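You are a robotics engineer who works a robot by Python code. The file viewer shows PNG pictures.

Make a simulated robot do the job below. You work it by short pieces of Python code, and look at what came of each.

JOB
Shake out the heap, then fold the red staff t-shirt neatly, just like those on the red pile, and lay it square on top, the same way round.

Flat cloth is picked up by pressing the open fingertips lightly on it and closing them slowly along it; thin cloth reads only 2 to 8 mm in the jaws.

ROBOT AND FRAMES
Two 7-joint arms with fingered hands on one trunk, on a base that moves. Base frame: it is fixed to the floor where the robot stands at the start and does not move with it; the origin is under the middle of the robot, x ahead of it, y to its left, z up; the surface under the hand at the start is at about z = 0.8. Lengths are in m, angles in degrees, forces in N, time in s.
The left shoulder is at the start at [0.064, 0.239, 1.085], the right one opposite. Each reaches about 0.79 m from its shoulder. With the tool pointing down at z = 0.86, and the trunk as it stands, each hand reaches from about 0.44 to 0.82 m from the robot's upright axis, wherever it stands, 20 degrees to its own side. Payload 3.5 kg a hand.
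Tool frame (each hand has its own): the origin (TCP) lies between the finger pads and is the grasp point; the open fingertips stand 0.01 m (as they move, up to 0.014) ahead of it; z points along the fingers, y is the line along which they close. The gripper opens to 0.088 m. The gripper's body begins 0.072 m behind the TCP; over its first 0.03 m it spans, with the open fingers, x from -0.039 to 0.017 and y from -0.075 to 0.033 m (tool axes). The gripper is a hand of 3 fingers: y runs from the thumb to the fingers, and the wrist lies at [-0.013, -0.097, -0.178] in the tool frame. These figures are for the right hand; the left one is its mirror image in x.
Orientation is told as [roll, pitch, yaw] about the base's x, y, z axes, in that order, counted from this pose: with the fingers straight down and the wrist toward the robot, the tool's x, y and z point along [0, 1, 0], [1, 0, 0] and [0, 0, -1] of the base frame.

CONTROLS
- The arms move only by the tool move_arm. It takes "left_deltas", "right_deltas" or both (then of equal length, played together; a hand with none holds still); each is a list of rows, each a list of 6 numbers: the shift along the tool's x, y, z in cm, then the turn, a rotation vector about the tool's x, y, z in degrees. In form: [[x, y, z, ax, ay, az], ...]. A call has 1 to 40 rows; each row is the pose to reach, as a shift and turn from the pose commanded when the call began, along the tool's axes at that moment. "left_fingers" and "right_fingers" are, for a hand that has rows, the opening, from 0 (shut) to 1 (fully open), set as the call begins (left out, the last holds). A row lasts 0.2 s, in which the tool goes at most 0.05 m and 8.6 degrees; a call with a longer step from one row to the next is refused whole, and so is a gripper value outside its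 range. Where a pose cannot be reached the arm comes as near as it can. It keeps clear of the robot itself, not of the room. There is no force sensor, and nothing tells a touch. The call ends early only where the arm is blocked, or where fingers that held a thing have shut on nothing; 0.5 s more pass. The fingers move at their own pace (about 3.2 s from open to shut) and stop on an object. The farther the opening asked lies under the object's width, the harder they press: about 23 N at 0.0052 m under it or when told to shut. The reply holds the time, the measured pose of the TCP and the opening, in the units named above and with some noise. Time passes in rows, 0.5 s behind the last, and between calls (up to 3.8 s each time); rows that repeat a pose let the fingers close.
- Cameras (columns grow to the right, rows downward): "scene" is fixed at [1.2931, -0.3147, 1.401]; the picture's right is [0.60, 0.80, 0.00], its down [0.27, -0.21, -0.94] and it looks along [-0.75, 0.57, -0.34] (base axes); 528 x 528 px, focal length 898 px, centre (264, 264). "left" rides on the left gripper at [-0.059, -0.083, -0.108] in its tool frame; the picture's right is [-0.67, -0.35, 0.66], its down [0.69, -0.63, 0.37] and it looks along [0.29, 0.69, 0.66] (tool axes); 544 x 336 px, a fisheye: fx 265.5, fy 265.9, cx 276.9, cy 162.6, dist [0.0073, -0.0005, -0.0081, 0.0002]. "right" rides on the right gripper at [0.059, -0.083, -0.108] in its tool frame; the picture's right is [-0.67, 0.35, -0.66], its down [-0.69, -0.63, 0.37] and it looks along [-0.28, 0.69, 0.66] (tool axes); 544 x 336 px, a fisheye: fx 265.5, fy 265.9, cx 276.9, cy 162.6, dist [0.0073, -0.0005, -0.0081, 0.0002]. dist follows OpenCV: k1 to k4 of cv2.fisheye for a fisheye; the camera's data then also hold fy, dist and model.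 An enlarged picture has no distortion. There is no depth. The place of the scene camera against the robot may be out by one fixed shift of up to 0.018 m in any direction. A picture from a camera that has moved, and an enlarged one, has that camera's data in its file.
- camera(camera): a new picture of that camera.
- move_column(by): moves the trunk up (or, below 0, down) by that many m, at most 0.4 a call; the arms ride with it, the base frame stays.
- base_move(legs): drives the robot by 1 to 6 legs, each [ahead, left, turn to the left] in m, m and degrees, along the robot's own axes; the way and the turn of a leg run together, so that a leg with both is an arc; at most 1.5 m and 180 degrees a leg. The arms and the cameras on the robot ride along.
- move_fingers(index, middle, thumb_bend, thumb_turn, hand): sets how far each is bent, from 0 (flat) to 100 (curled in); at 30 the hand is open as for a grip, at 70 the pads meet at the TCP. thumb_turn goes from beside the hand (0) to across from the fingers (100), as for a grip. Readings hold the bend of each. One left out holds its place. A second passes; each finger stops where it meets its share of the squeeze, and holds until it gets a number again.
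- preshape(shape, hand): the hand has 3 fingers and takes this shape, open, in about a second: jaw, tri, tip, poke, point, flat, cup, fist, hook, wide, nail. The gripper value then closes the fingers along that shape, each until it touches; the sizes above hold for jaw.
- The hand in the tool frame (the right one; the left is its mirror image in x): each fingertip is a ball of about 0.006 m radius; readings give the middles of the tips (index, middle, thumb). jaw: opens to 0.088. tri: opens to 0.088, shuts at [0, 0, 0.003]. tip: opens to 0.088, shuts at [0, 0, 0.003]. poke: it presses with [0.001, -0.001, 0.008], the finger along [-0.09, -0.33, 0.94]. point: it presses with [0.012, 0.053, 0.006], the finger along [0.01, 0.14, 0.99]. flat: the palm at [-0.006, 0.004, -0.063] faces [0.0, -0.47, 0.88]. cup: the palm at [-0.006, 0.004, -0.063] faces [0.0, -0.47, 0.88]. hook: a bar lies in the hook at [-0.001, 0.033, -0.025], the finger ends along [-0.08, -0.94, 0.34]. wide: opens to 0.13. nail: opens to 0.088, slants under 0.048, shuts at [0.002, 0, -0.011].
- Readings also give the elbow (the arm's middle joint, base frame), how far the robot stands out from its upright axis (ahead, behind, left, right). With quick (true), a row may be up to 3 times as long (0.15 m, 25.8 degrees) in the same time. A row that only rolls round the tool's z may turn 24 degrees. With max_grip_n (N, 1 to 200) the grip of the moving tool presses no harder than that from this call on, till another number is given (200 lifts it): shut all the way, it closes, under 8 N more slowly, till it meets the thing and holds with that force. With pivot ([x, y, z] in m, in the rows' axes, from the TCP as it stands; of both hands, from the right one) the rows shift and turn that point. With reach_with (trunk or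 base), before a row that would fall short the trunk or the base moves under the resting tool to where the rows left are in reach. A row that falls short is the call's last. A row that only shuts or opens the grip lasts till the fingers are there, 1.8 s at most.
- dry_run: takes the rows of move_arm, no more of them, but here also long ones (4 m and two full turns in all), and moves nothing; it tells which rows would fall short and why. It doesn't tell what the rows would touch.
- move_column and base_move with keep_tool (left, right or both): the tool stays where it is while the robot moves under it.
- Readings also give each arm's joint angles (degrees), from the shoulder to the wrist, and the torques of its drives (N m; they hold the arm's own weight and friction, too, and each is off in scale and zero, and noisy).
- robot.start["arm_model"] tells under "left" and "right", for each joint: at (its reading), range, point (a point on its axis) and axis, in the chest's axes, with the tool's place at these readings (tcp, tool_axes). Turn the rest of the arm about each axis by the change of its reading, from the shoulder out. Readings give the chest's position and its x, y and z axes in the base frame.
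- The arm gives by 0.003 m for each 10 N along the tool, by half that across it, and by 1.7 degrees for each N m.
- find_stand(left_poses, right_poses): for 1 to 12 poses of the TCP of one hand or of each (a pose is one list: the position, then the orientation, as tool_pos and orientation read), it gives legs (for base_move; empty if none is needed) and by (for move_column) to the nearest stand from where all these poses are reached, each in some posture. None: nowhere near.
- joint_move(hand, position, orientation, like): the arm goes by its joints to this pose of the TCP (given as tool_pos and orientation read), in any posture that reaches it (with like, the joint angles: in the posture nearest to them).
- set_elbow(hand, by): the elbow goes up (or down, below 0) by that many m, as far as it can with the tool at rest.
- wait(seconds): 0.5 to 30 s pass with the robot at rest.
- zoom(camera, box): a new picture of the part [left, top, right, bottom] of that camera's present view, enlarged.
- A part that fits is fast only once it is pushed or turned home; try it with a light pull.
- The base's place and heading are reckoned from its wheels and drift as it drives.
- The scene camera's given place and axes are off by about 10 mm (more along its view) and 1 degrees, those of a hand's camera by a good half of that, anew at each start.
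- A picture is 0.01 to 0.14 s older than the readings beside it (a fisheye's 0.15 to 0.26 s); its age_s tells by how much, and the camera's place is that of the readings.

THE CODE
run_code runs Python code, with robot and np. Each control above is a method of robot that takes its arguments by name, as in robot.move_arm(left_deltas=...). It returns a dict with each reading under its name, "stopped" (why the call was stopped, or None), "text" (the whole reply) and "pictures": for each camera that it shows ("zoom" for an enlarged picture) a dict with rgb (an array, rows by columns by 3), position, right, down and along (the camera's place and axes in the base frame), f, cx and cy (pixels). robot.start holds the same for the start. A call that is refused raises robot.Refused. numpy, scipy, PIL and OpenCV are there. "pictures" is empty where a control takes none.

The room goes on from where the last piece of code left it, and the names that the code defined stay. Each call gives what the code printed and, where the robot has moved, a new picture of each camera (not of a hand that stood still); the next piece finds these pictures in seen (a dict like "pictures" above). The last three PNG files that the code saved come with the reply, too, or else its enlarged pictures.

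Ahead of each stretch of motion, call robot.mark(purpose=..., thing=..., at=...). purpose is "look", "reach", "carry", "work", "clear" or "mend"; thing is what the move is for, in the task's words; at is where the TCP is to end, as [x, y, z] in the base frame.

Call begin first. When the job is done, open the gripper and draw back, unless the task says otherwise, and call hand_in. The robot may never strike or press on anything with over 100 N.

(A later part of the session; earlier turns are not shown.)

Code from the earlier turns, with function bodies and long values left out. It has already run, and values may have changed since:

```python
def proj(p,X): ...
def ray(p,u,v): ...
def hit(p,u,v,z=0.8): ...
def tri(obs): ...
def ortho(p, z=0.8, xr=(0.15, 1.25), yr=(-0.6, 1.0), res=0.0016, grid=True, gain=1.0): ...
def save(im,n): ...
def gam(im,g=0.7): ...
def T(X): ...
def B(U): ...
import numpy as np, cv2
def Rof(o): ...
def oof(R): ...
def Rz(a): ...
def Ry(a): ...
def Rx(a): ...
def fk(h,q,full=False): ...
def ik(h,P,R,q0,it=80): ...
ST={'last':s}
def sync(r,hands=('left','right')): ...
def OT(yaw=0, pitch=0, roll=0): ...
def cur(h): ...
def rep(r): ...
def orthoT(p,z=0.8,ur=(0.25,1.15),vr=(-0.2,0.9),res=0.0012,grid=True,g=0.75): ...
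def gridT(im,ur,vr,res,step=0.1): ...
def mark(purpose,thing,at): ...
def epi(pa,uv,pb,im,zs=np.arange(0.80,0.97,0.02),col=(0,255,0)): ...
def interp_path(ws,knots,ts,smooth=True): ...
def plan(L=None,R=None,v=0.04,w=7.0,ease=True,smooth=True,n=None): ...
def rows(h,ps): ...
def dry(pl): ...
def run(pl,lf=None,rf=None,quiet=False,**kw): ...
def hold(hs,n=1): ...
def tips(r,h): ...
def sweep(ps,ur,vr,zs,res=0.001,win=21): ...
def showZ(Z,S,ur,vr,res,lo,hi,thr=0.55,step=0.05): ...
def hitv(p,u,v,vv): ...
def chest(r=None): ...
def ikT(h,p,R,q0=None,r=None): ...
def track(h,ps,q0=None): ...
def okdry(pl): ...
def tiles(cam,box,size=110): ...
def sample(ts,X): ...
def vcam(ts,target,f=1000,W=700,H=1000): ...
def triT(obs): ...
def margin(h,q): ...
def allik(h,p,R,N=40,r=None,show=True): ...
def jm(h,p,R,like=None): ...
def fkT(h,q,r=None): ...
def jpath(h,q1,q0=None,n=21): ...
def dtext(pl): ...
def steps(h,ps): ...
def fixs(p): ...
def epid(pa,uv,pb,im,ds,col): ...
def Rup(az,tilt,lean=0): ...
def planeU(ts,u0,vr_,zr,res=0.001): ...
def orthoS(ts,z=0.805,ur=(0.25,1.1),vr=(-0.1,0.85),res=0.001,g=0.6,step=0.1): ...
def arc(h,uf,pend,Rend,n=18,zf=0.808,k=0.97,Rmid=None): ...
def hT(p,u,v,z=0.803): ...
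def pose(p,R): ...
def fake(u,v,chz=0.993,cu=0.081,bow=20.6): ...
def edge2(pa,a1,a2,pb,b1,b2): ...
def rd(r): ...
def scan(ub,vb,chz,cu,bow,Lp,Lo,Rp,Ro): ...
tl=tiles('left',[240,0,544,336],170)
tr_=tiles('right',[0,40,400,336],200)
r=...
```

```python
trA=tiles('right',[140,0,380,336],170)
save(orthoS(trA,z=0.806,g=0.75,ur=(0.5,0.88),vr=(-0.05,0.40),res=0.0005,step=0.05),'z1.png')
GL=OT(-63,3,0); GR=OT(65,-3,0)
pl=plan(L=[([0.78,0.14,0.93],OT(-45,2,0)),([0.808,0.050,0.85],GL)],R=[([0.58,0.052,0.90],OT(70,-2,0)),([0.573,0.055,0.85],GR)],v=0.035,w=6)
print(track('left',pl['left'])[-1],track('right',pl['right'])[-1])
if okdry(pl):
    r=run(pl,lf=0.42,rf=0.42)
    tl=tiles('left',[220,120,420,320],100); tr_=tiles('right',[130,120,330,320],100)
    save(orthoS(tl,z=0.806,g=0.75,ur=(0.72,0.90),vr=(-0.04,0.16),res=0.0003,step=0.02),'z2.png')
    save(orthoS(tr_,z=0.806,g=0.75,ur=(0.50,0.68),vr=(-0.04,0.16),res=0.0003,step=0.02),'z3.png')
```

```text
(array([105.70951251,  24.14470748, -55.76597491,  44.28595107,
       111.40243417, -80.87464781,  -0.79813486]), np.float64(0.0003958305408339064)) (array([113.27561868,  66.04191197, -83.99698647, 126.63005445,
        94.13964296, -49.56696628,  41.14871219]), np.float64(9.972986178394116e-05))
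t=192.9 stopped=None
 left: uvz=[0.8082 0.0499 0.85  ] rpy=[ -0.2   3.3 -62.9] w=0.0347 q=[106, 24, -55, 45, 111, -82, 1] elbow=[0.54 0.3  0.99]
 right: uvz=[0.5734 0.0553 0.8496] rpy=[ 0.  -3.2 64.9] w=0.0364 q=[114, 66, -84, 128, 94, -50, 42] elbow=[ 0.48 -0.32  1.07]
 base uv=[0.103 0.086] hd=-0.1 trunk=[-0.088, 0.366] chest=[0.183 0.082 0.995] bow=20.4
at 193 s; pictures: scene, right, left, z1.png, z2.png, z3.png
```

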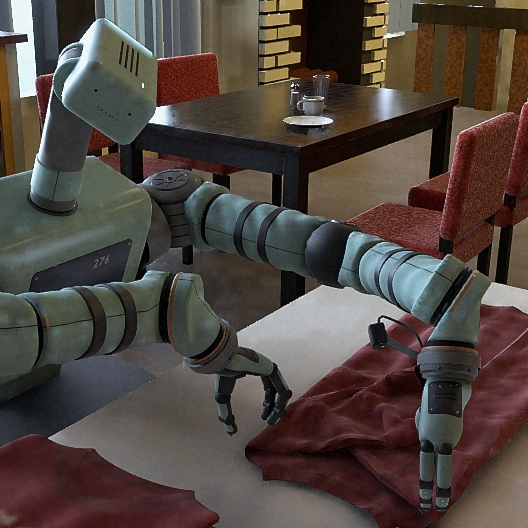

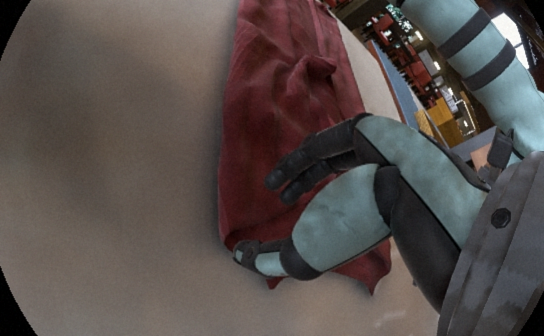

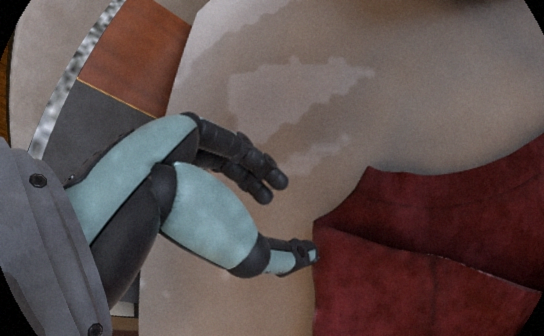

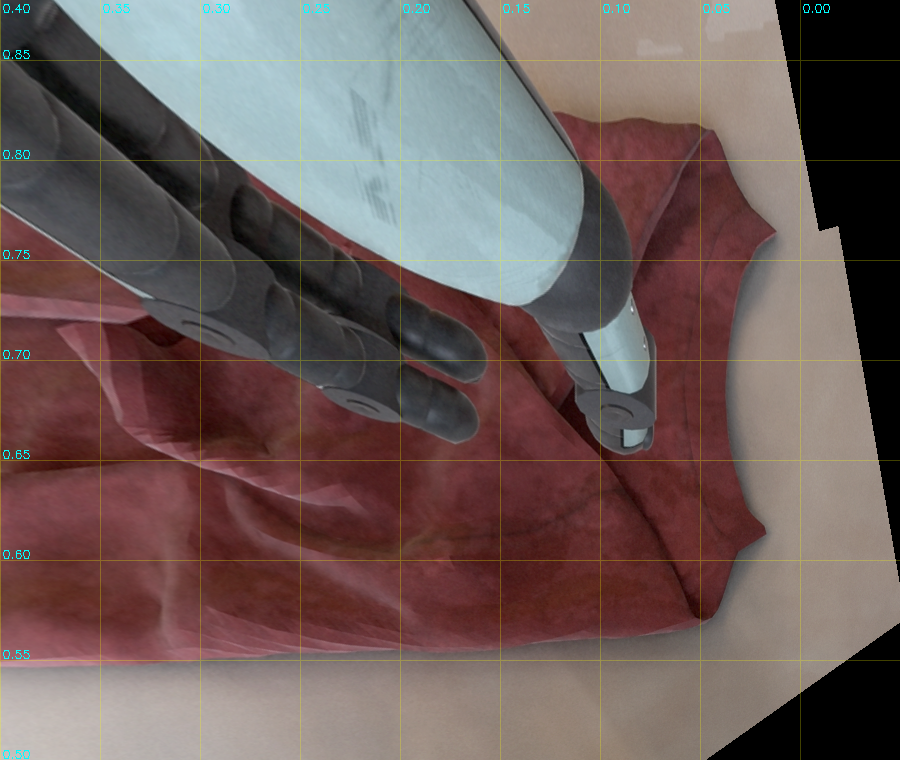

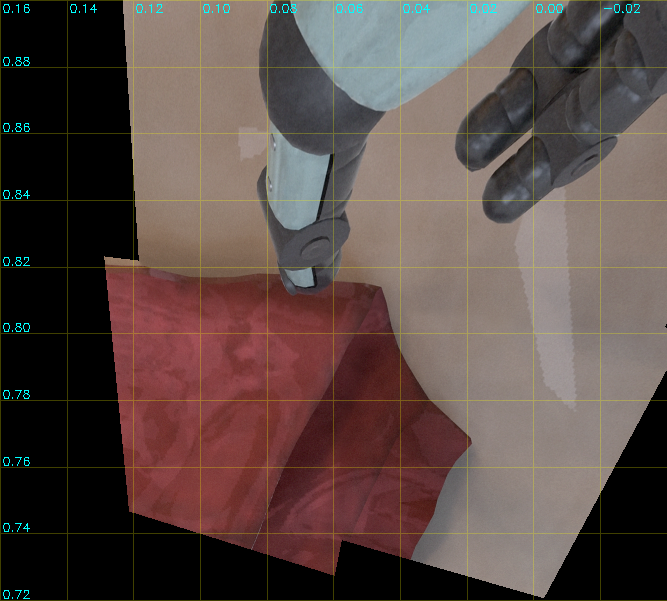

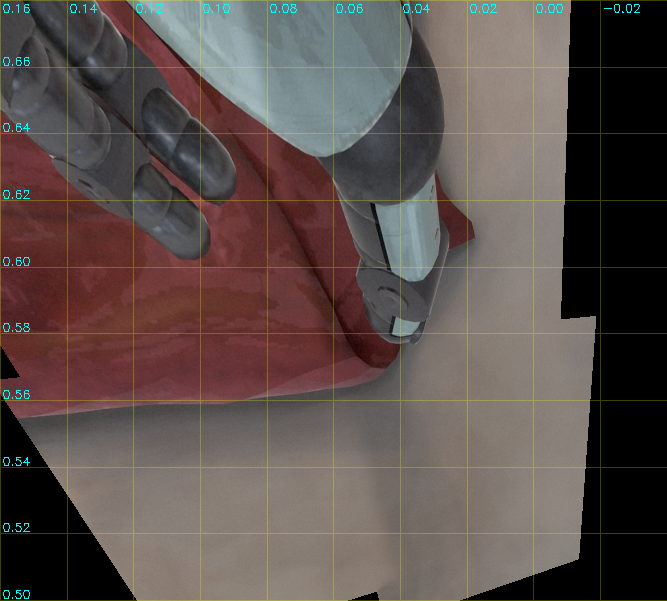

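```python
pl=plan(L=[([0.810,0.049,0.8105],GL)],R=[([0.571,0.049,0.8105],GR)],v=0.01,w=4)
if okdry(pl):
    rd(ST['last'])
    r=run(pl,quiet=True); rd(r)
    tc=tiles('left',[230,150,370,300],150)
    v3=vcam(tc,[0.81,0.049,0.81],f=1500,W=800,H=650); save(gam(v3['rgb'],0.7),'z1.png')
    ta=tiles('right',[190,150,330,300],150)
    v1=vcam(ta,[0.571,0.049,0.81],f=1500,W=800,H=650); save(gam(v1['rgb'],0.7),'z2.png')
```

```text
left cmd [0.808 0.05  0.85 ] meas [0.8082 0.0499 0.85  ] tips [[0.8144, 0.027, 0.8445], [0.8271, 0.0327, 0.8461], [0.7967, 0.0725, 0.8482]] w 0.0347 tq [13.71, 4.56, 6.57, 0.96, 0.27, 0.23, 0.1]
right cmd [0.573 0.055 0.85 ] meas [0.5734 0.0553 0.8496] tips [[0.5789, 0.0795, 0.8482], [0.5913, 0.0732, 0.848], [0.5629, 0.0331, 0.845]] w 0.0364 tq [11.63, 3.16, 5.96, -1.76, 0.03, 0.11, 0.0]
left cmd [0.81   0.049  0.8105] meas [0.8094 0.0484 0.8114] tips [[0.8156, 0.0255, 0.8059], [0.8283, 0.0312, 0.8075], [0.7978, 0.0715, 0.8094]] w 0.035 tq [12.68, 3.33, 5.54, 0.76, 0.22, 0.11, 0.09]
right cmd [0.571  0.049  0.8105] meas [0.5712 0.0494 0.8119] tips [[0.5773, 0.0738, 0.8114], [0.5901, 0.0687, 0.81], [0.5608, 0.0272, 0.8072]] w 0.0367 tq [9.93, 3.76, 4.49, -1.15, 0.19, -0.23, -0.09]
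at 195 s; pictures: scene, right, left, z1.png, z2.png
```

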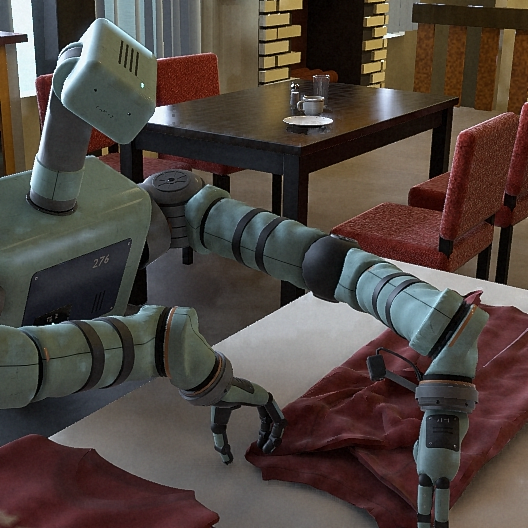

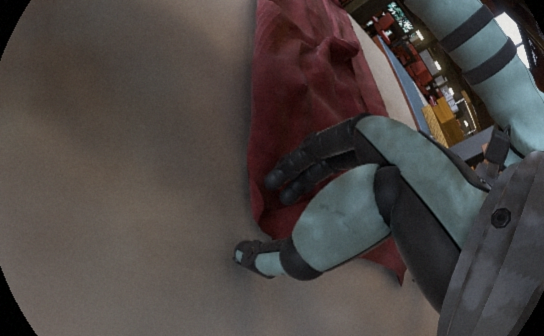

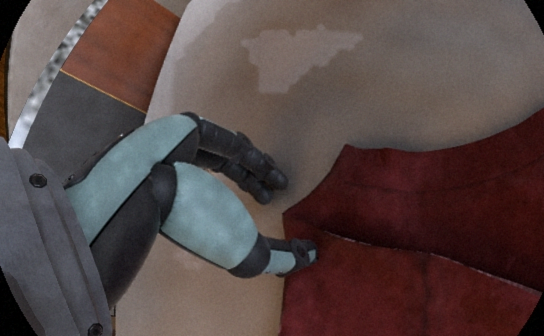

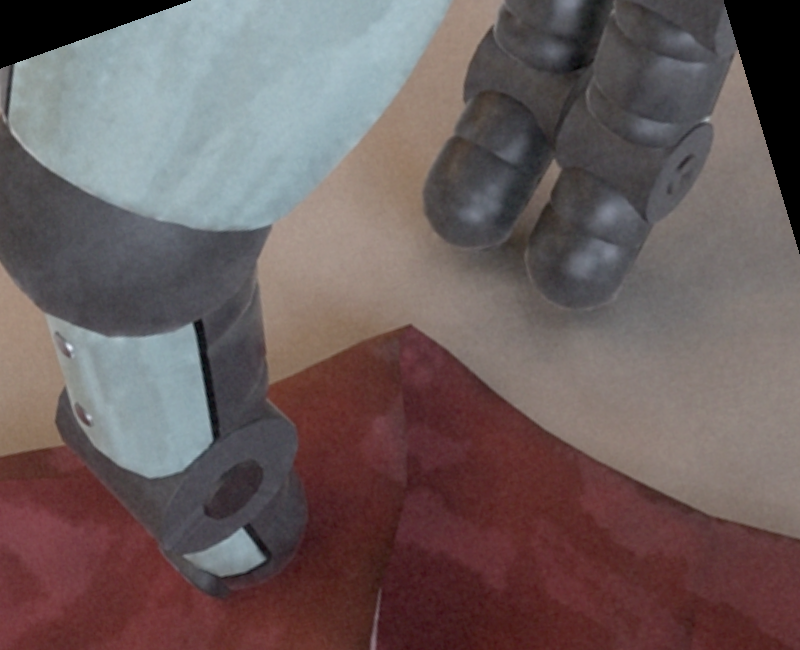

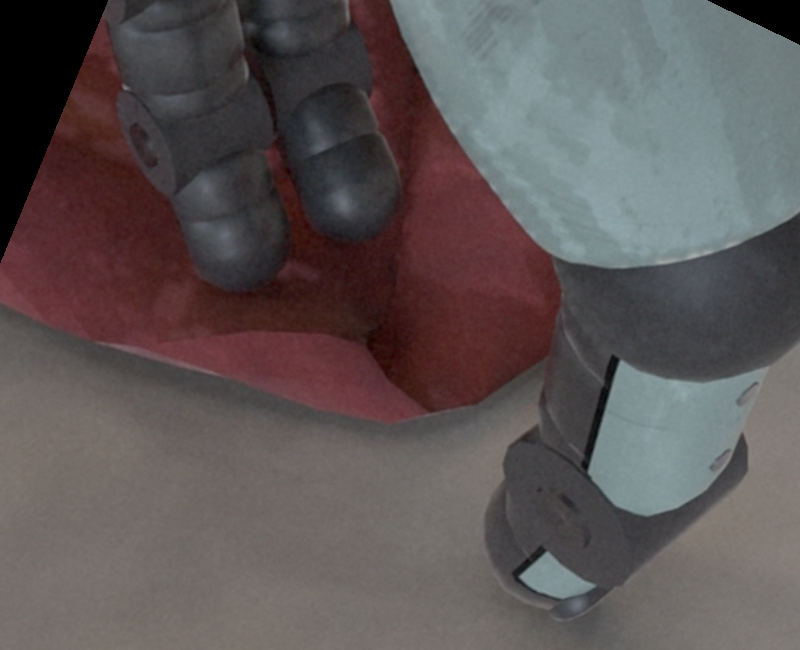

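```python
pL=np.array([0.810,0.049,0.809])-0.017*np.r_[GL[:2,1],0]; pR=np.array([0.571,0.049,0.8098])+0.017*np.r_[GR[:2,1],0]
pl=plan(L=[(pL,OT(-63,1.5,0))],R=[(pR,OT(65,-2,0))],n=7,ease=False)
r=run(pl,lf=0.0,rf=0.0,quiet=True); rd(r)
tc=tiles('left',[230,150,370,300],150)
v3=vcam(tc,pL,f=1500,W=800,H=650); save(gam(v3['rgb'],0.7),'z1.png')
ta=tiles('right',[190,150,330,300],150)
v1=vcam(ta,pR,f=1500,W=800,H=650); save(gam(v1['rgb'],0.7),'z2.png')
tb=[fixs(p) for p in tiles('scene',[210,400,490,528],140)]
v2=vcam(tb,[0.69,0.055,0.815],f=3200,W=1000,H=500); save(gam(v2['rgb'],0.55),'z3.png')
```

```text
left cmd [0.8023 0.0641 0.809 ] meas [0.8011 0.0634 0.813 ] tips [[0.7974, 0.0585, 0.8086], [0.8115, 0.0652, 0.809], [0.7971, 0.0719, 0.8094]] w 0.0 tq [9.77, 2.96, 3.43, 0.18, -0.09, -0.64, 0.04]
right cmd [0.5782 0.0644 0.8098] meas [0.5781 0.0649 0.8131] tips [[0.5754, 0.0705, 0.8092], [0.5874, 0.0643, 0.8095], [0.5755, 0.0583, 0.8085]] w 0.0 tq [9.38, 2.47, 2.56, -1.22, 0.28, -0.75, -0.07]
at 197 s; pictures: scene, right, left, z1.png, z2.png, z3.png
```

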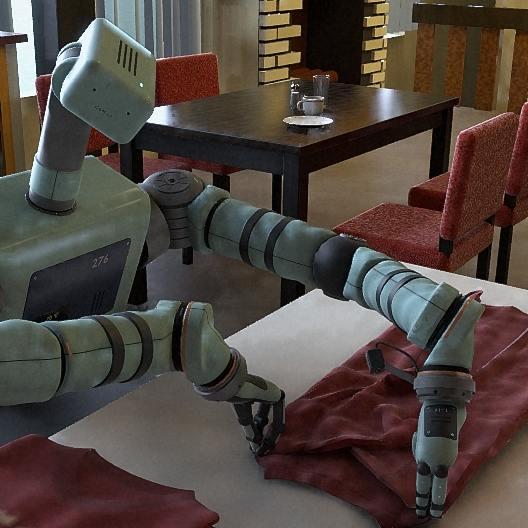

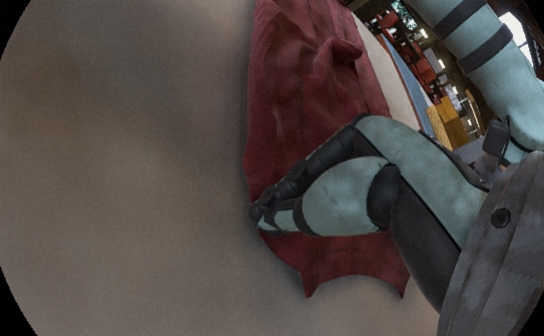

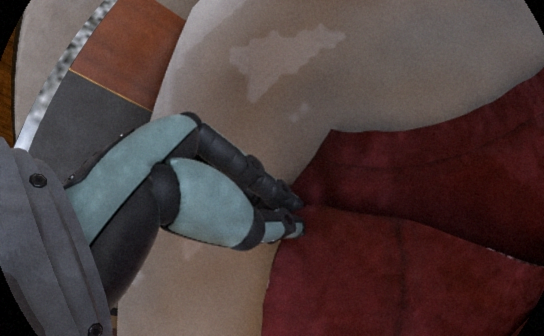

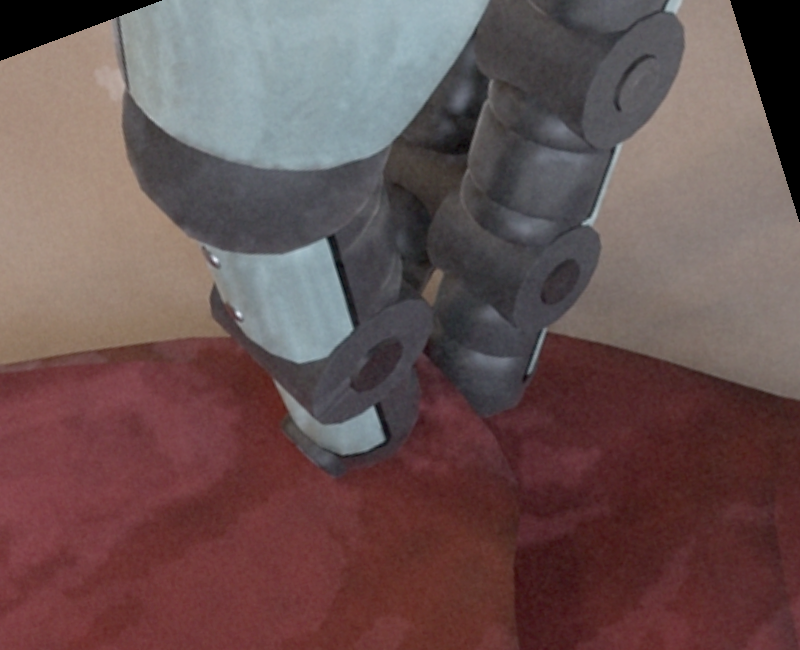

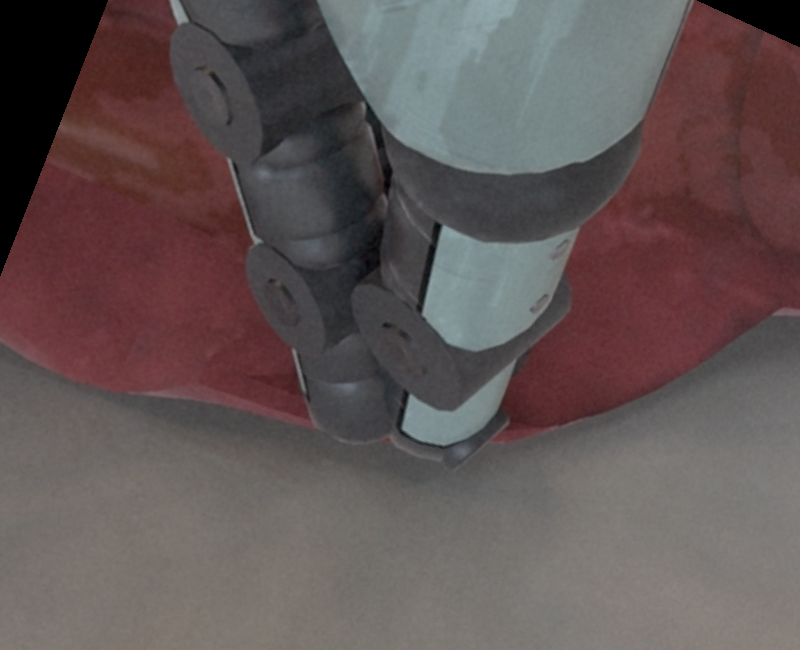

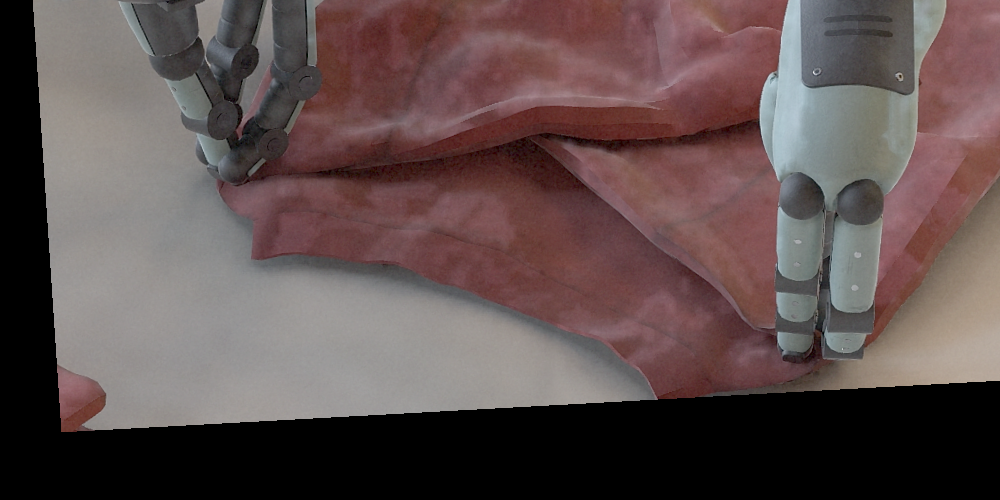

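```python
mark('work','fold the shoulders of the red staff t-shirt over to the hem',[0.578,0.68,0.84])
pl=plan(L=[([0.802,0.068,0.835],OT(-66,0,0)),([0.802,0.085,0.865],OT(-72,0,0))],R=[([0.578,0.068,0.835],OT(68,0,0)),([0.578,0.085,0.865],OT(74,0,0))],v=0.012,w=4)
if okdry(pl):
    r=run(pl,quiet=True); rd(r)
    tb=[fixs(p) for p in tiles('scene',[210,350,490,528],140)]
    v2=vcam(tb,[0.69,0.075,0.835],f=3200,W=1000,H=600); save(gam(v2['rgb'],0.55),'z3.png')
```

```text
left cmd [0.802 0.085 0.865] meas [0.8014 0.0855 0.8652] tips [[0.7969, 0.081, 0.8609], [0.8085, 0.0918, 0.8636], [0.8001, 0.0903, 0.8627]] w 0.0 tq [14.28, 3.98, 7.13, 1.14, 0.31, 0.21, 0.08]
right cmd [0.578 0.085 0.865] meas [0.5785 0.0849 0.8655] tips [[0.5734, 0.0881, 0.8617], [0.5873, 0.085, 0.8624], [0.5788, 0.0817, 0.8628]] w 0.0 tq [12.25, 3.62, 6.19, -1.9, 0.03, 0.21, 0.0]
at 200 s; pictures: scene, right, left, z3.png
```

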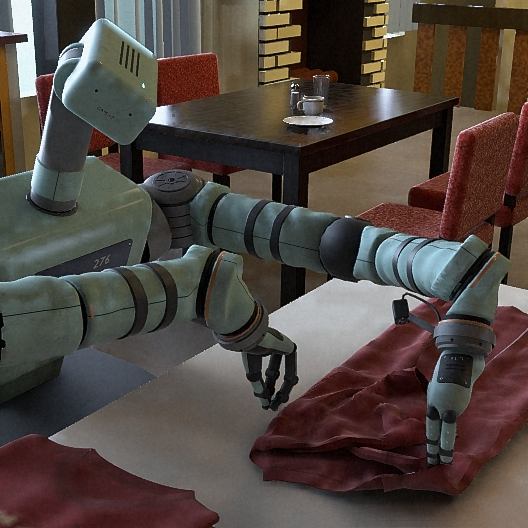

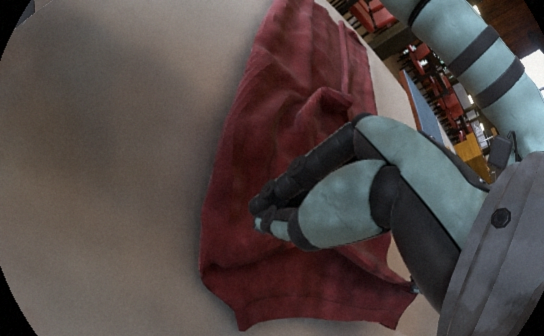

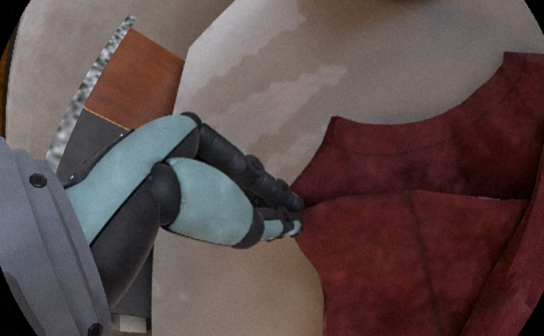

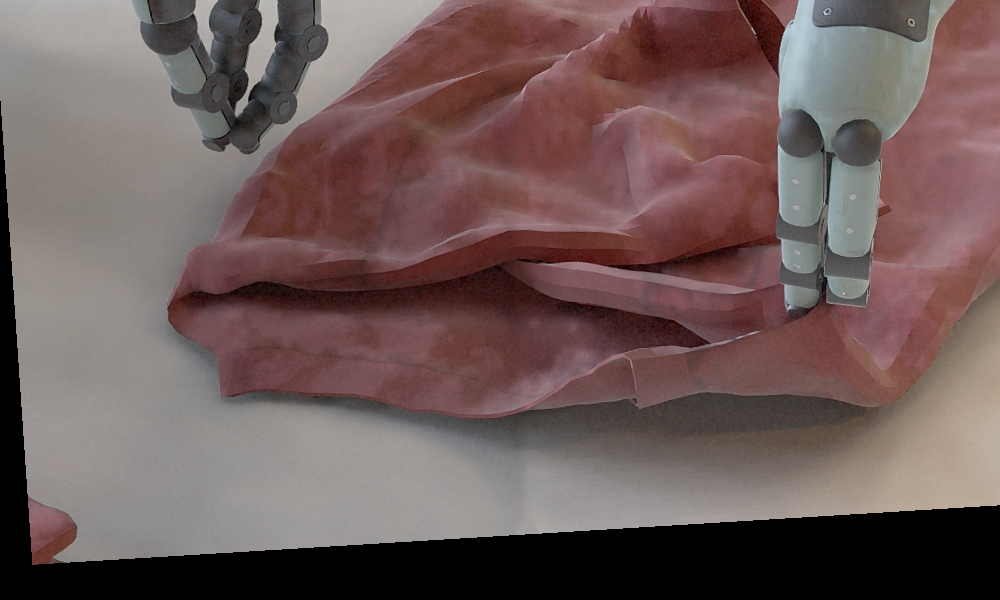

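```python
tr_=tiles('right',[150,150,330,336],100)
save(orthoS(tr_,z=0.808,g=0.65,ur=(0.50,0.68),vr=(-0.02,0.18),res=0.0003,step=0.02),'z1.png')
v1=vcam(tr_,[0.58,0.07,0.81],f=1500,W=800,H=650); save(gam(v1['rgb'],0.6),'z2.png')
tb=[fixs(p) for p in tiles('scene',[230,410,318,490],140)]
v2=vcam(tb,[0.585,0.07,0.81],f=8000,W=800,H=600); save(gam(v2['rgb'],0.55),'z3.png')
```

```text
at 200 s; pictures: z1.png, z2.png, z3.png
```

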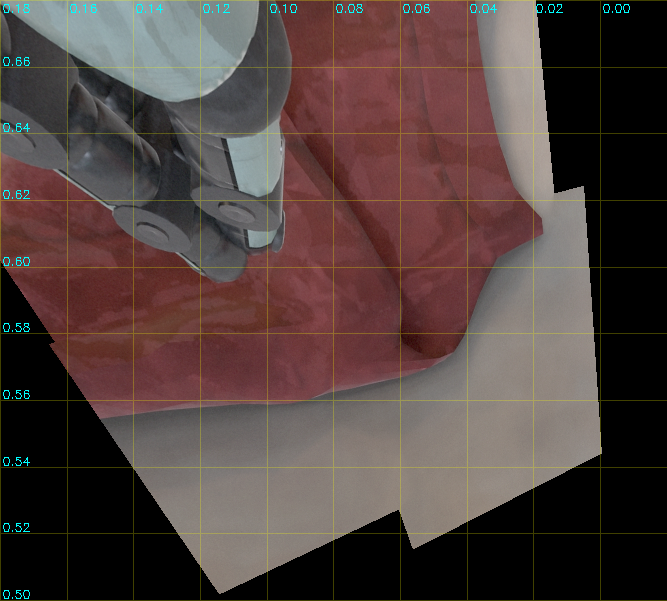

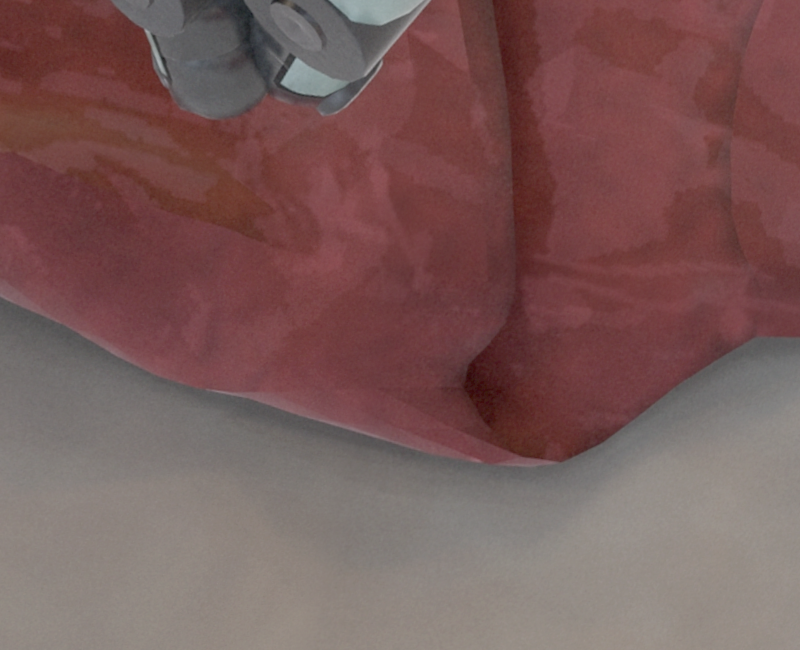

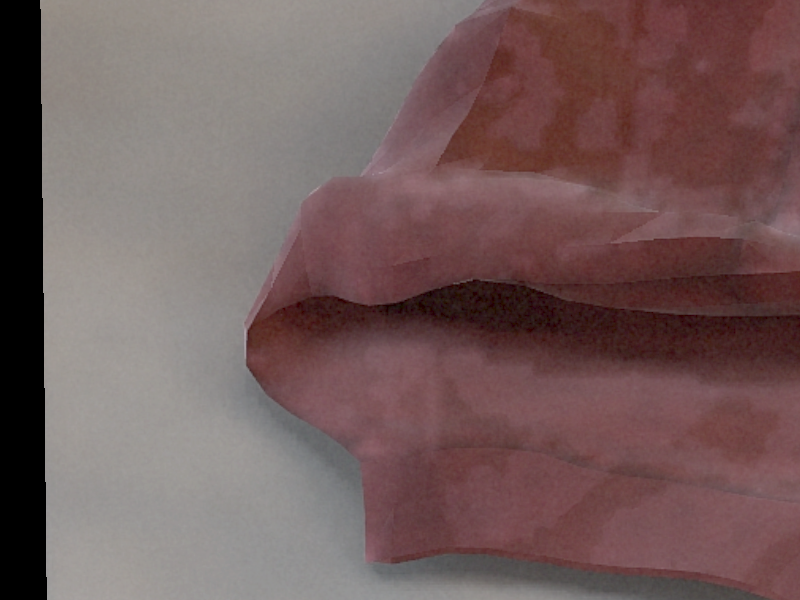

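```python
mark('mend','the near shoulder of the red staff t-shirt',[0.58,0.074,0.812])
GR=OT(30,-3.5,0)
pl=plan(R=[([0.577,0.076,0.85],OT(40,-3,0)),([0.5775,0.0735,0.8112],GR)],v=0.01,w=6)
if okdry(pl):
    r=run(pl,rf=0.55,quiet=True); rd(r)
    ta=tiles('right',[190,150,330,300],150)
    v1=vcam(ta,[0.578,0.074,0.81],f=1400,W=800,H=650); save(gam(v1['rgb'],0.6),'z2.png')
    tb=[fixs(p) for p in tiles('scene',[225,400,313,490],140)]
    v2=vcam(tb,[0.585,0.07,0.815],f=8000,W=800,H=600); save(gam(v2['rgb'],0.55),'z3.png')
```

```text
left cmd [0.802 0.085 0.865] meas [0.8013 0.0856 0.8651] tips [[0.7969, 0.0812, 0.8608], [0.8084, 0.0919, 0.8635], [0.8, 0.0904, 0.8626]] w 0.0 tq [13.38, 3.9, 6.78, 0.73, 0.29, 0.3, 0.09]
right cmd [0.5775 0.0735 0.8112] meas [0.5772 0.074  0.8122] tips [[0.6006, 0.0936, 0.8099], [0.6076, 0.0811, 0.8098], [0.5501, 0.059, 0.8073]] w 0.0501 tq [11.01, 2.55, 4.27, -1.34, 0.26, -0.03, -0.08]
at 203 s; pictures: scene, right, z2.png, z3.png
```

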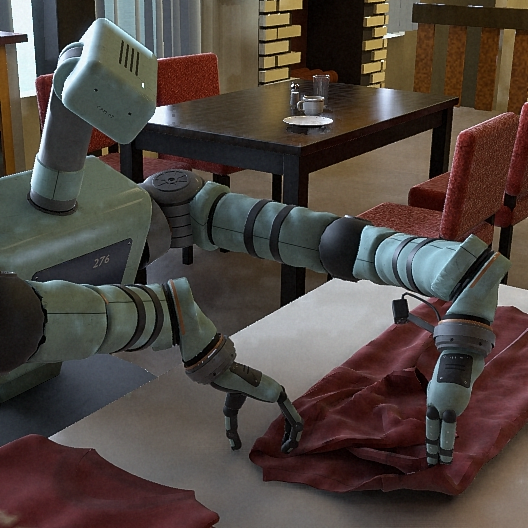

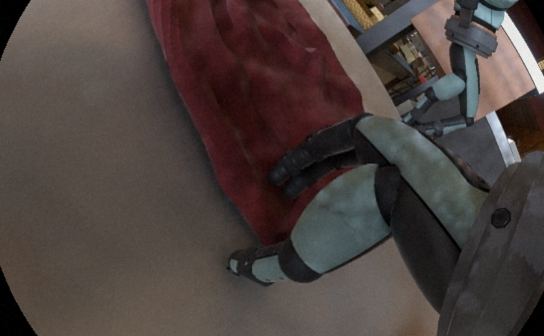

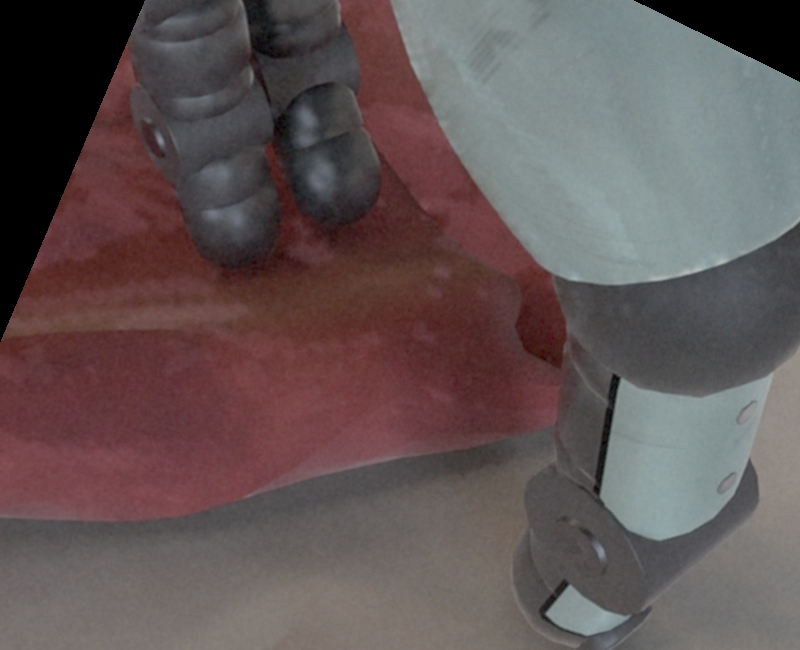

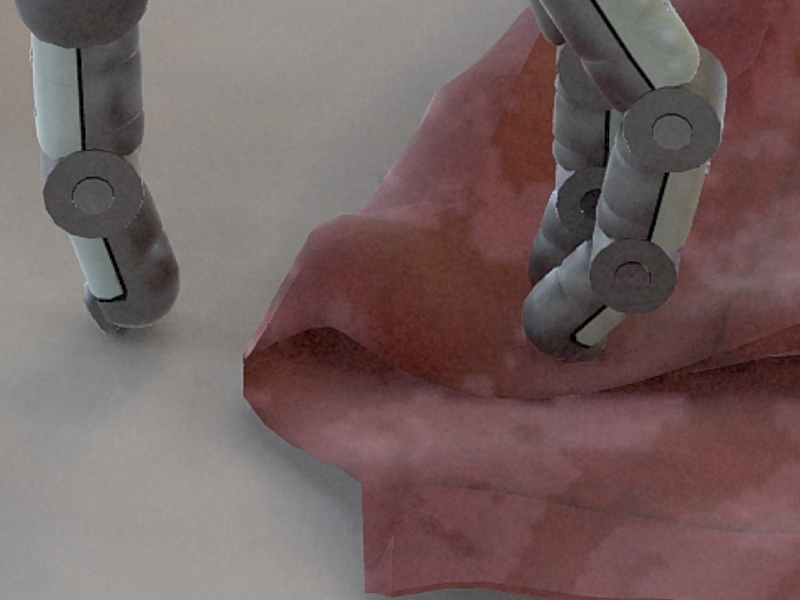

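```python
pR=np.array([0.5775,0.0735,0.8112])+0.012*np.r_[GR[:2,1],0]
pl=plan(R=[(pR,OT(30,-2,0))],n=9,ease=False)
r=run(pl,rf=0.0,quiet=True); rd(r)
tb=[fixs(p) for p in tiles('scene',[225,400,313,490],140)]
v2=vcam(tb,[0.585,0.07,0.815],f=8000,W=800,H=600); save(gam(v2['rgb'],0.55),'z2.png')
ta=tiles('right',[190,150,330,300],150)
v1=vcam(ta,pR,f=1400,W=800,H=650); save(gam(v1['rgb'],0.6),'z1.png')
```

```text
left cmd [0.802 0.085 0.865] meas [0.8014 0.0856 0.8648] tips [[0.797, 0.0812, 0.8605], [0.8085, 0.092, 0.8632], [0.8002, 0.0905, 0.8623]] w 0.0 tq [13.67, 4.06, 6.82, 1.1, 0.28, 0.31, 0.11]
right cmd [0.5879 0.0795 0.8112] meas [0.589  0.0804 0.8135] tips [[0.5943, 0.0894, 0.81], [0.5991, 0.0752, 0.8097], [0.5805, 0.0765, 0.8104]] w 0.0 tq [10.01, 2.06, 3.12, -0.64, 0.84, -0.04, -0.1]
at 205 s; pictures: scene, right, z2.png, z1.png
```

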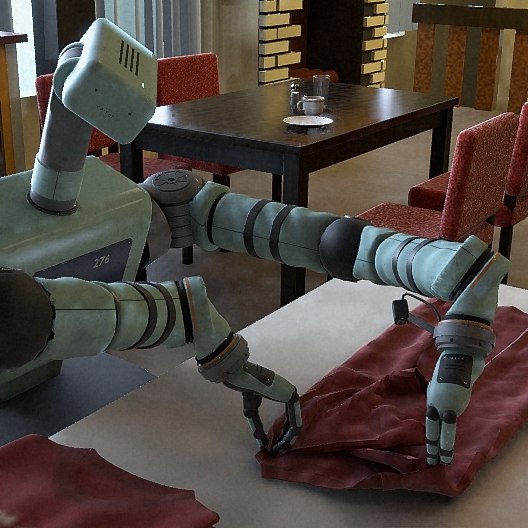

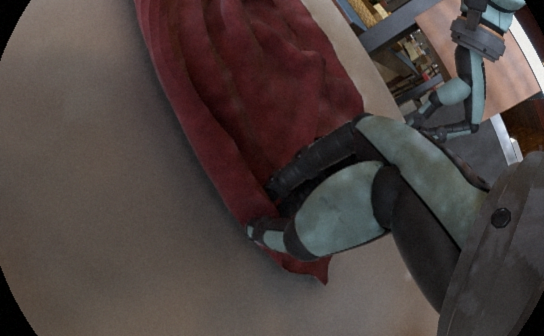

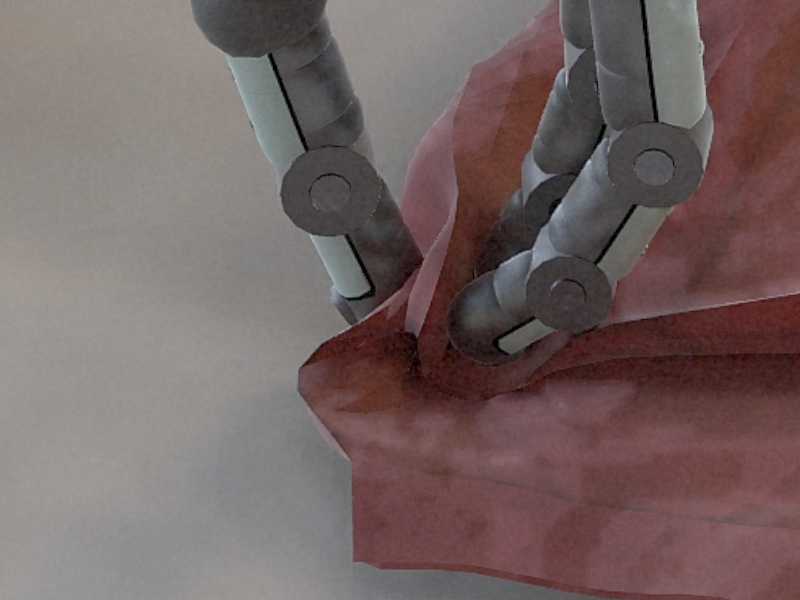

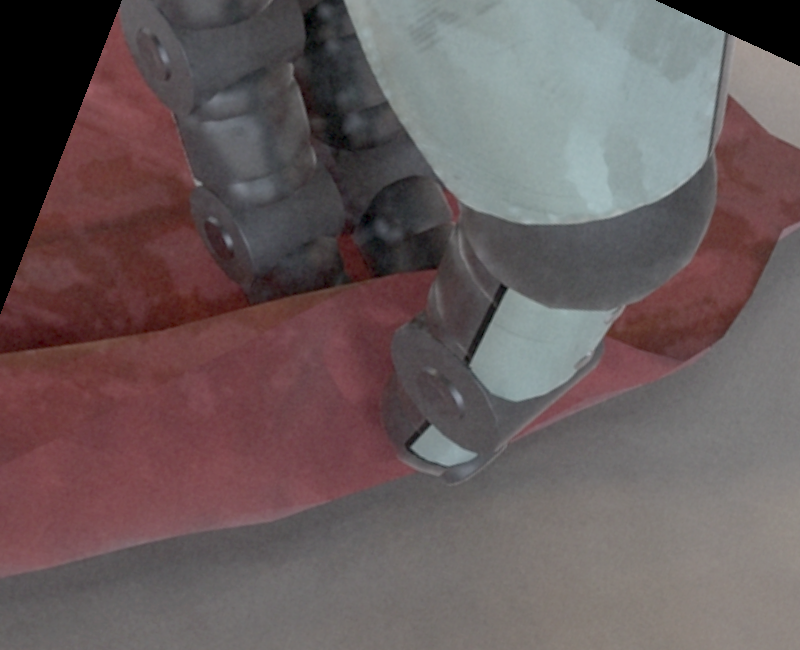

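```python
mark('work','fold the shoulders of the red staff t-shirt over to the hem',[0.58,0.68,0.845])
Lw=[([0.802,0.088,0.868],OT(-73,0,0)),([0.802,0.12,0.905],Rx(-12)@OT(-80,0,0)),([0.802,0.20,0.905],Rx(-30)@OT(-85,0,0))]
Rw=[([0.584,0.098,0.866],OT(38,0,0)),([0.582,0.13,0.905],Rx(-15)@OT(48,0,0)),([0.582,0.207,0.905],Rx(-35)@OT(58,0,0))]
pl=plan(L=Lw,R=Rw,v=0.018,w=5)
print(track('left',pl['left'])[-1],track('right',pl['right'])[-1])
if okdry(pl):
    r=run(pl)
    tb=[fixs(p) for p in tiles('scene',[210,280,528,528],160)]
    v2=vcam(tb,[0.69,0.18,0.85],f=3000,W=1000,H=750); save(gam(v2['rgb'],0.55),'z3.png')
```

```text
(array([ 90.17993273,  40.73150392, -28.86666758,  43.95558941,
       147.6463438 , -99.21096975, -36.43855608]), np.float64(0.00015235285977958498)) (array([140.32571769,  15.19432943, -90.72930651,  76.15661075,
       132.23623946, -96.77823651,  53.95293087]), np.float64(0.00010089600332875874))
t=209.3 stopped=None
 left: uvz=[0.8016 0.1994 0.9049] rpy=[ -3.  -29.9 -84. ] w=0.0 q=[89, 41, -27, 46, 146, -99, -35] elbow=[0.52 0.41 0.95]
 right: uvz=[0.5831 0.2074 0.905 ] rpy=[-20.2  29.   52.8] w=0.0 q=[140, 16, -90, 77, 132, -97, 55] elbow=[ 0.49 -0.05  1.14]
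 base uv=[0.103 0.086] hd=-0.1 trunk=[-0.088, 0.366] chest=[0.183 0.084 0.995] bow=20.4
at 210 s; pictures: scene, right, left, z3.png
```

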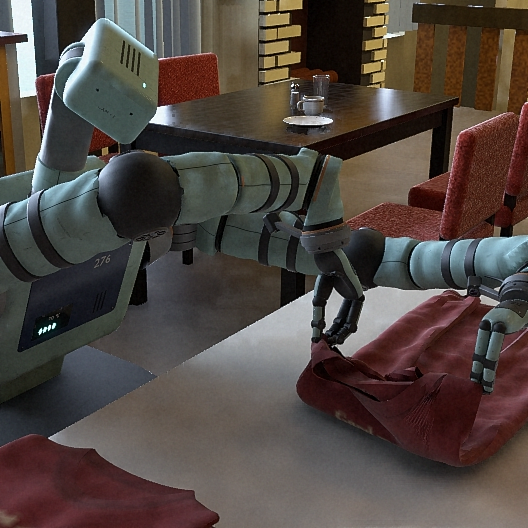

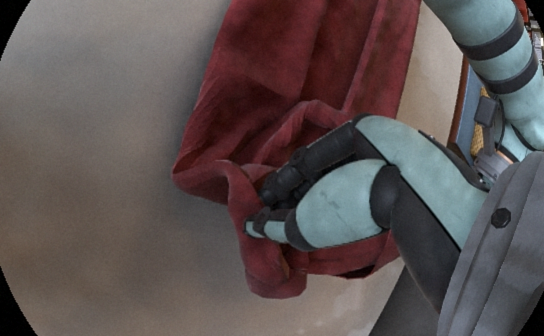

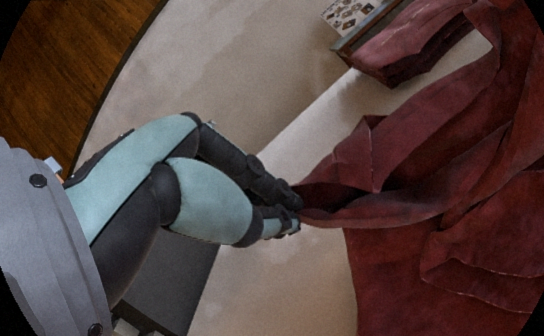

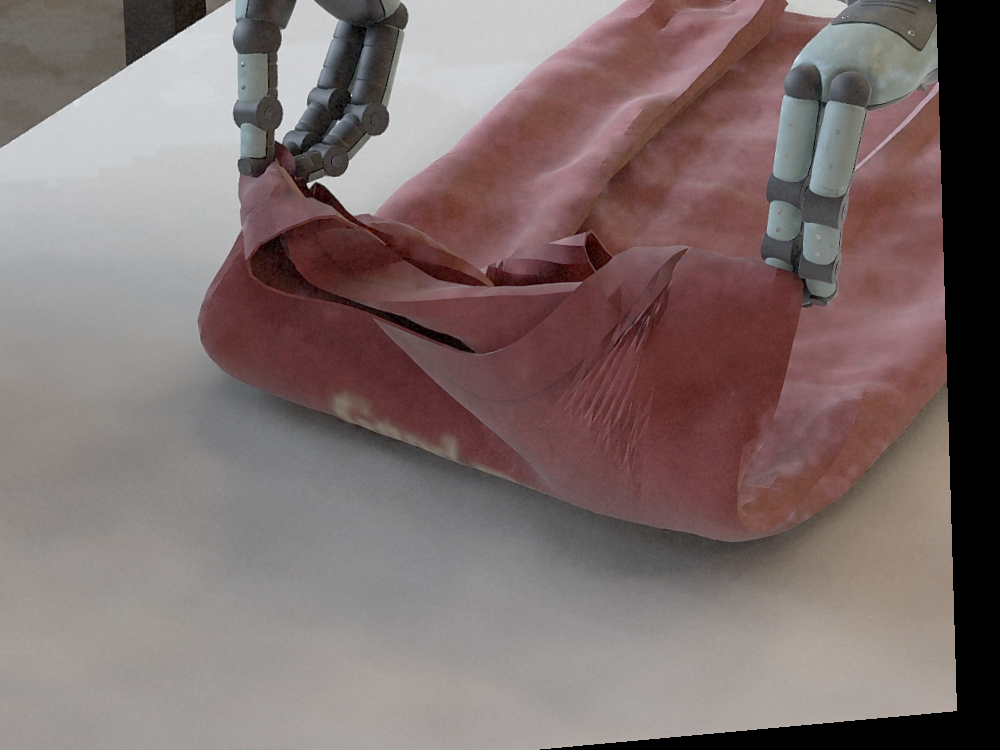

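```python
for ro in [(-60,20),(-55,30),(-50,35),(-45,45)]:
    Lw=[([0.812,0.235,0.912],Rx(-33)@OT(-88,0,0))]
    Rw=[([0.562,0.24,0.912],Rx(ro[0])@OT(ro[1],0,0))]
    pl=plan(L=Lw,R=Rw,v=0.012,w=5)
    q,e=track('right',pl['right'])[-1]; print(ro,q.round(),round(e,3),dtext(pl)['text'][:150])
```

```text
(-60, 20) [ 154.  -20. -113.   40.  156. -130.   83.] 0.0 right hand would fall short: row 5, 6, 7, 8, 9, 10, 11, 12 (row 5: the arm would meet the robot's body; short by 0.006 m and 7.0 degrees; no clear pos
(-55, 30) [ 153.  -12. -107.   49.  150. -122.   76.] 0.0 right hand would fall short: row 4, 5, 6, 7, 8, 9 (row 4: the arm would meet the robot's body; short by 0.006 m and 5.0 degrees; no clear posture reac
(-50, 35) [ 152.   -7. -103.   55.  146. -115.   73.] 0.0 right hand would fall short: row 4, 5, 6, 7, 8 (row 4: the arm would meet the robot's body; short by 0.006 m and 4.0 degrees; no clear posture reaches
(-45, 45) [ 149.   -0.  -97.   61.  142. -109.   66.] 0.0 right hand would fall short: row 3, 4, 5, 6 (row 3: the arm would meet the robot's body; short by 0.009 m and 4.0 degrees; no clear posture reaches th
at 210 s; pictures: scene
```

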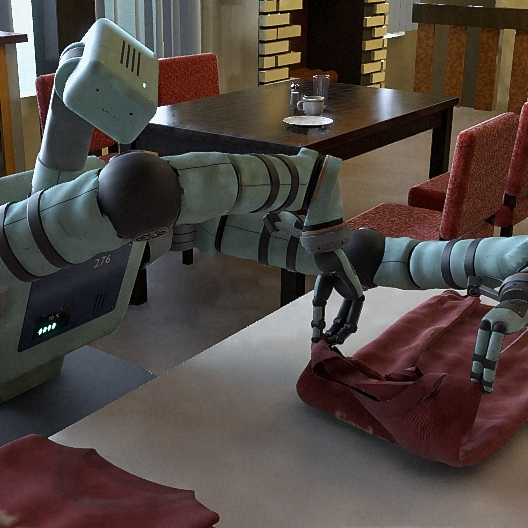

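```python
for ro in [(-35,45),(-35,52),(-35,58),(-30,58)]:
    Lw=[([0.812,0.20,0.918],Rx(-30)@OT(-85,0,0))]
    Rw=[([0.562,0.203,0.918],Rx(ro[0])@OT(ro[1],0,0))]
    pl=plan(L=Lw,R=Rw,v=0.008,w=4)
    if okdry(pl): break
print(ro)
r=run(pl)
tb=[fixs(p) for p in tiles('scene',[210,280,528,528],160)]
v2=vcam(tb,[0.69,0.18,0.85],f=3000,W=1000,H=750); save(gam(v2['rgb'],0.55),'z3.png')
```

```text
(-35, 45)
t=211.1 stopped=None
 left: uvz=[0.8116 0.1998 0.9182] rpy=[ -3.  -29.8 -84. ] w=0.0 q=[93, 38, -23, 39, 143, -104, -34] elbow=[0.53 0.39 0.96]
 right: uvz=[0.5627 0.2033 0.9181] rpy=[-26.4  24.1  39.2] w=0.0 q=[148, 16, -94, 83, 133, -98, 71] elbow=[ 0.47 -0.04  1.17]
 base uv=[0.103 0.086] hd=-0.1 trunk=[-0.088, 0.366] chest=[0.183 0.084 0.995] bow=20.4
at 211 s; pictures: scene, right, left, z3.png
```

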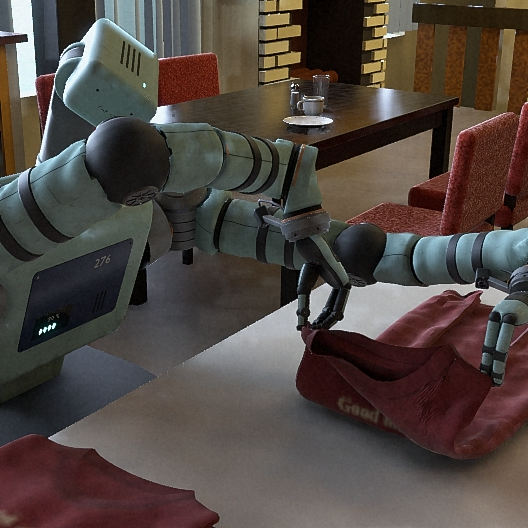

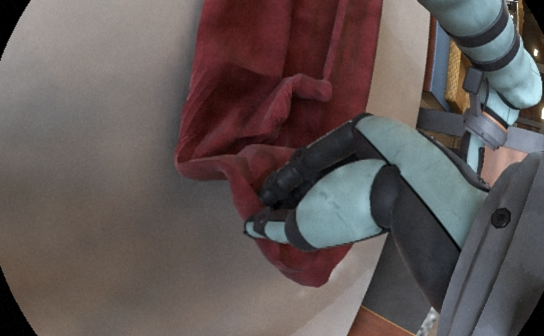

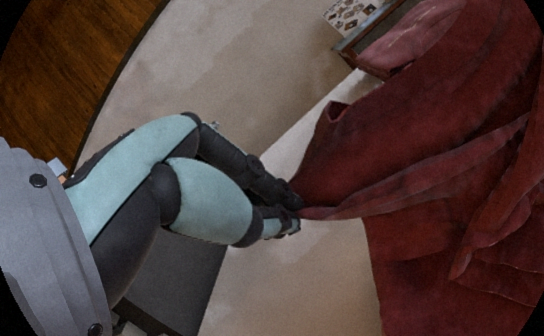

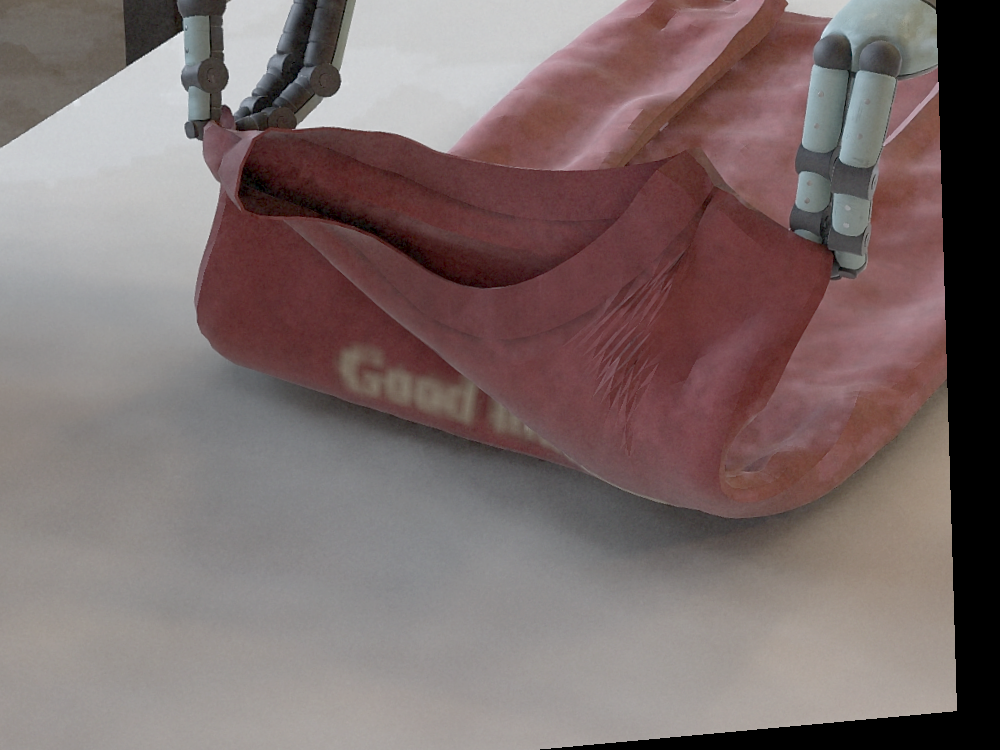

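```python
r=robot.base_move(legs=[[0.0,0.42,0.0]]); sync(r); rep(r)
tb=[fixs(p) for p in tiles('scene',[300,220,528,480],130)]
v2=vcam(tb,[0.66,0.48,0.84],f=3600,W=900,H=850); save(gam(v2['rgb'],0.55),'z3.png')
tl=tiles('left',[240,0,544,336],170)
save(orthoS(tl,z=0.82,g=0.7,ur=(0.45,0.95),vr=(0.2,0.8),res=0.0007,step=0.05),'z1.png')
```

```text
t=214.8 stopped=None
 left: uvz=[0.8148 0.6013 0.9175] rpy=[ -3.  -29.9 -84.2] w=0.0 q=[93, 38, -23, 38, 143, -104, -34] elbow=[0.53 0.79 0.96]
 right: uvz=[0.5649 0.6054 0.9177] rpy=[-26.4  24.2  39.1] w=0.0 q=[148, 16, -94, 83, 133, -98, 71] elbow=[0.47 0.36 1.17]
 base uv=[0.104 0.484] hd=-0.4 trunk=[-0.088, 0.366] chest=[0.185 0.487 0.995] bow=20.4
at 216 s; pictures: scene, right, left, z3.png, z1.png
```

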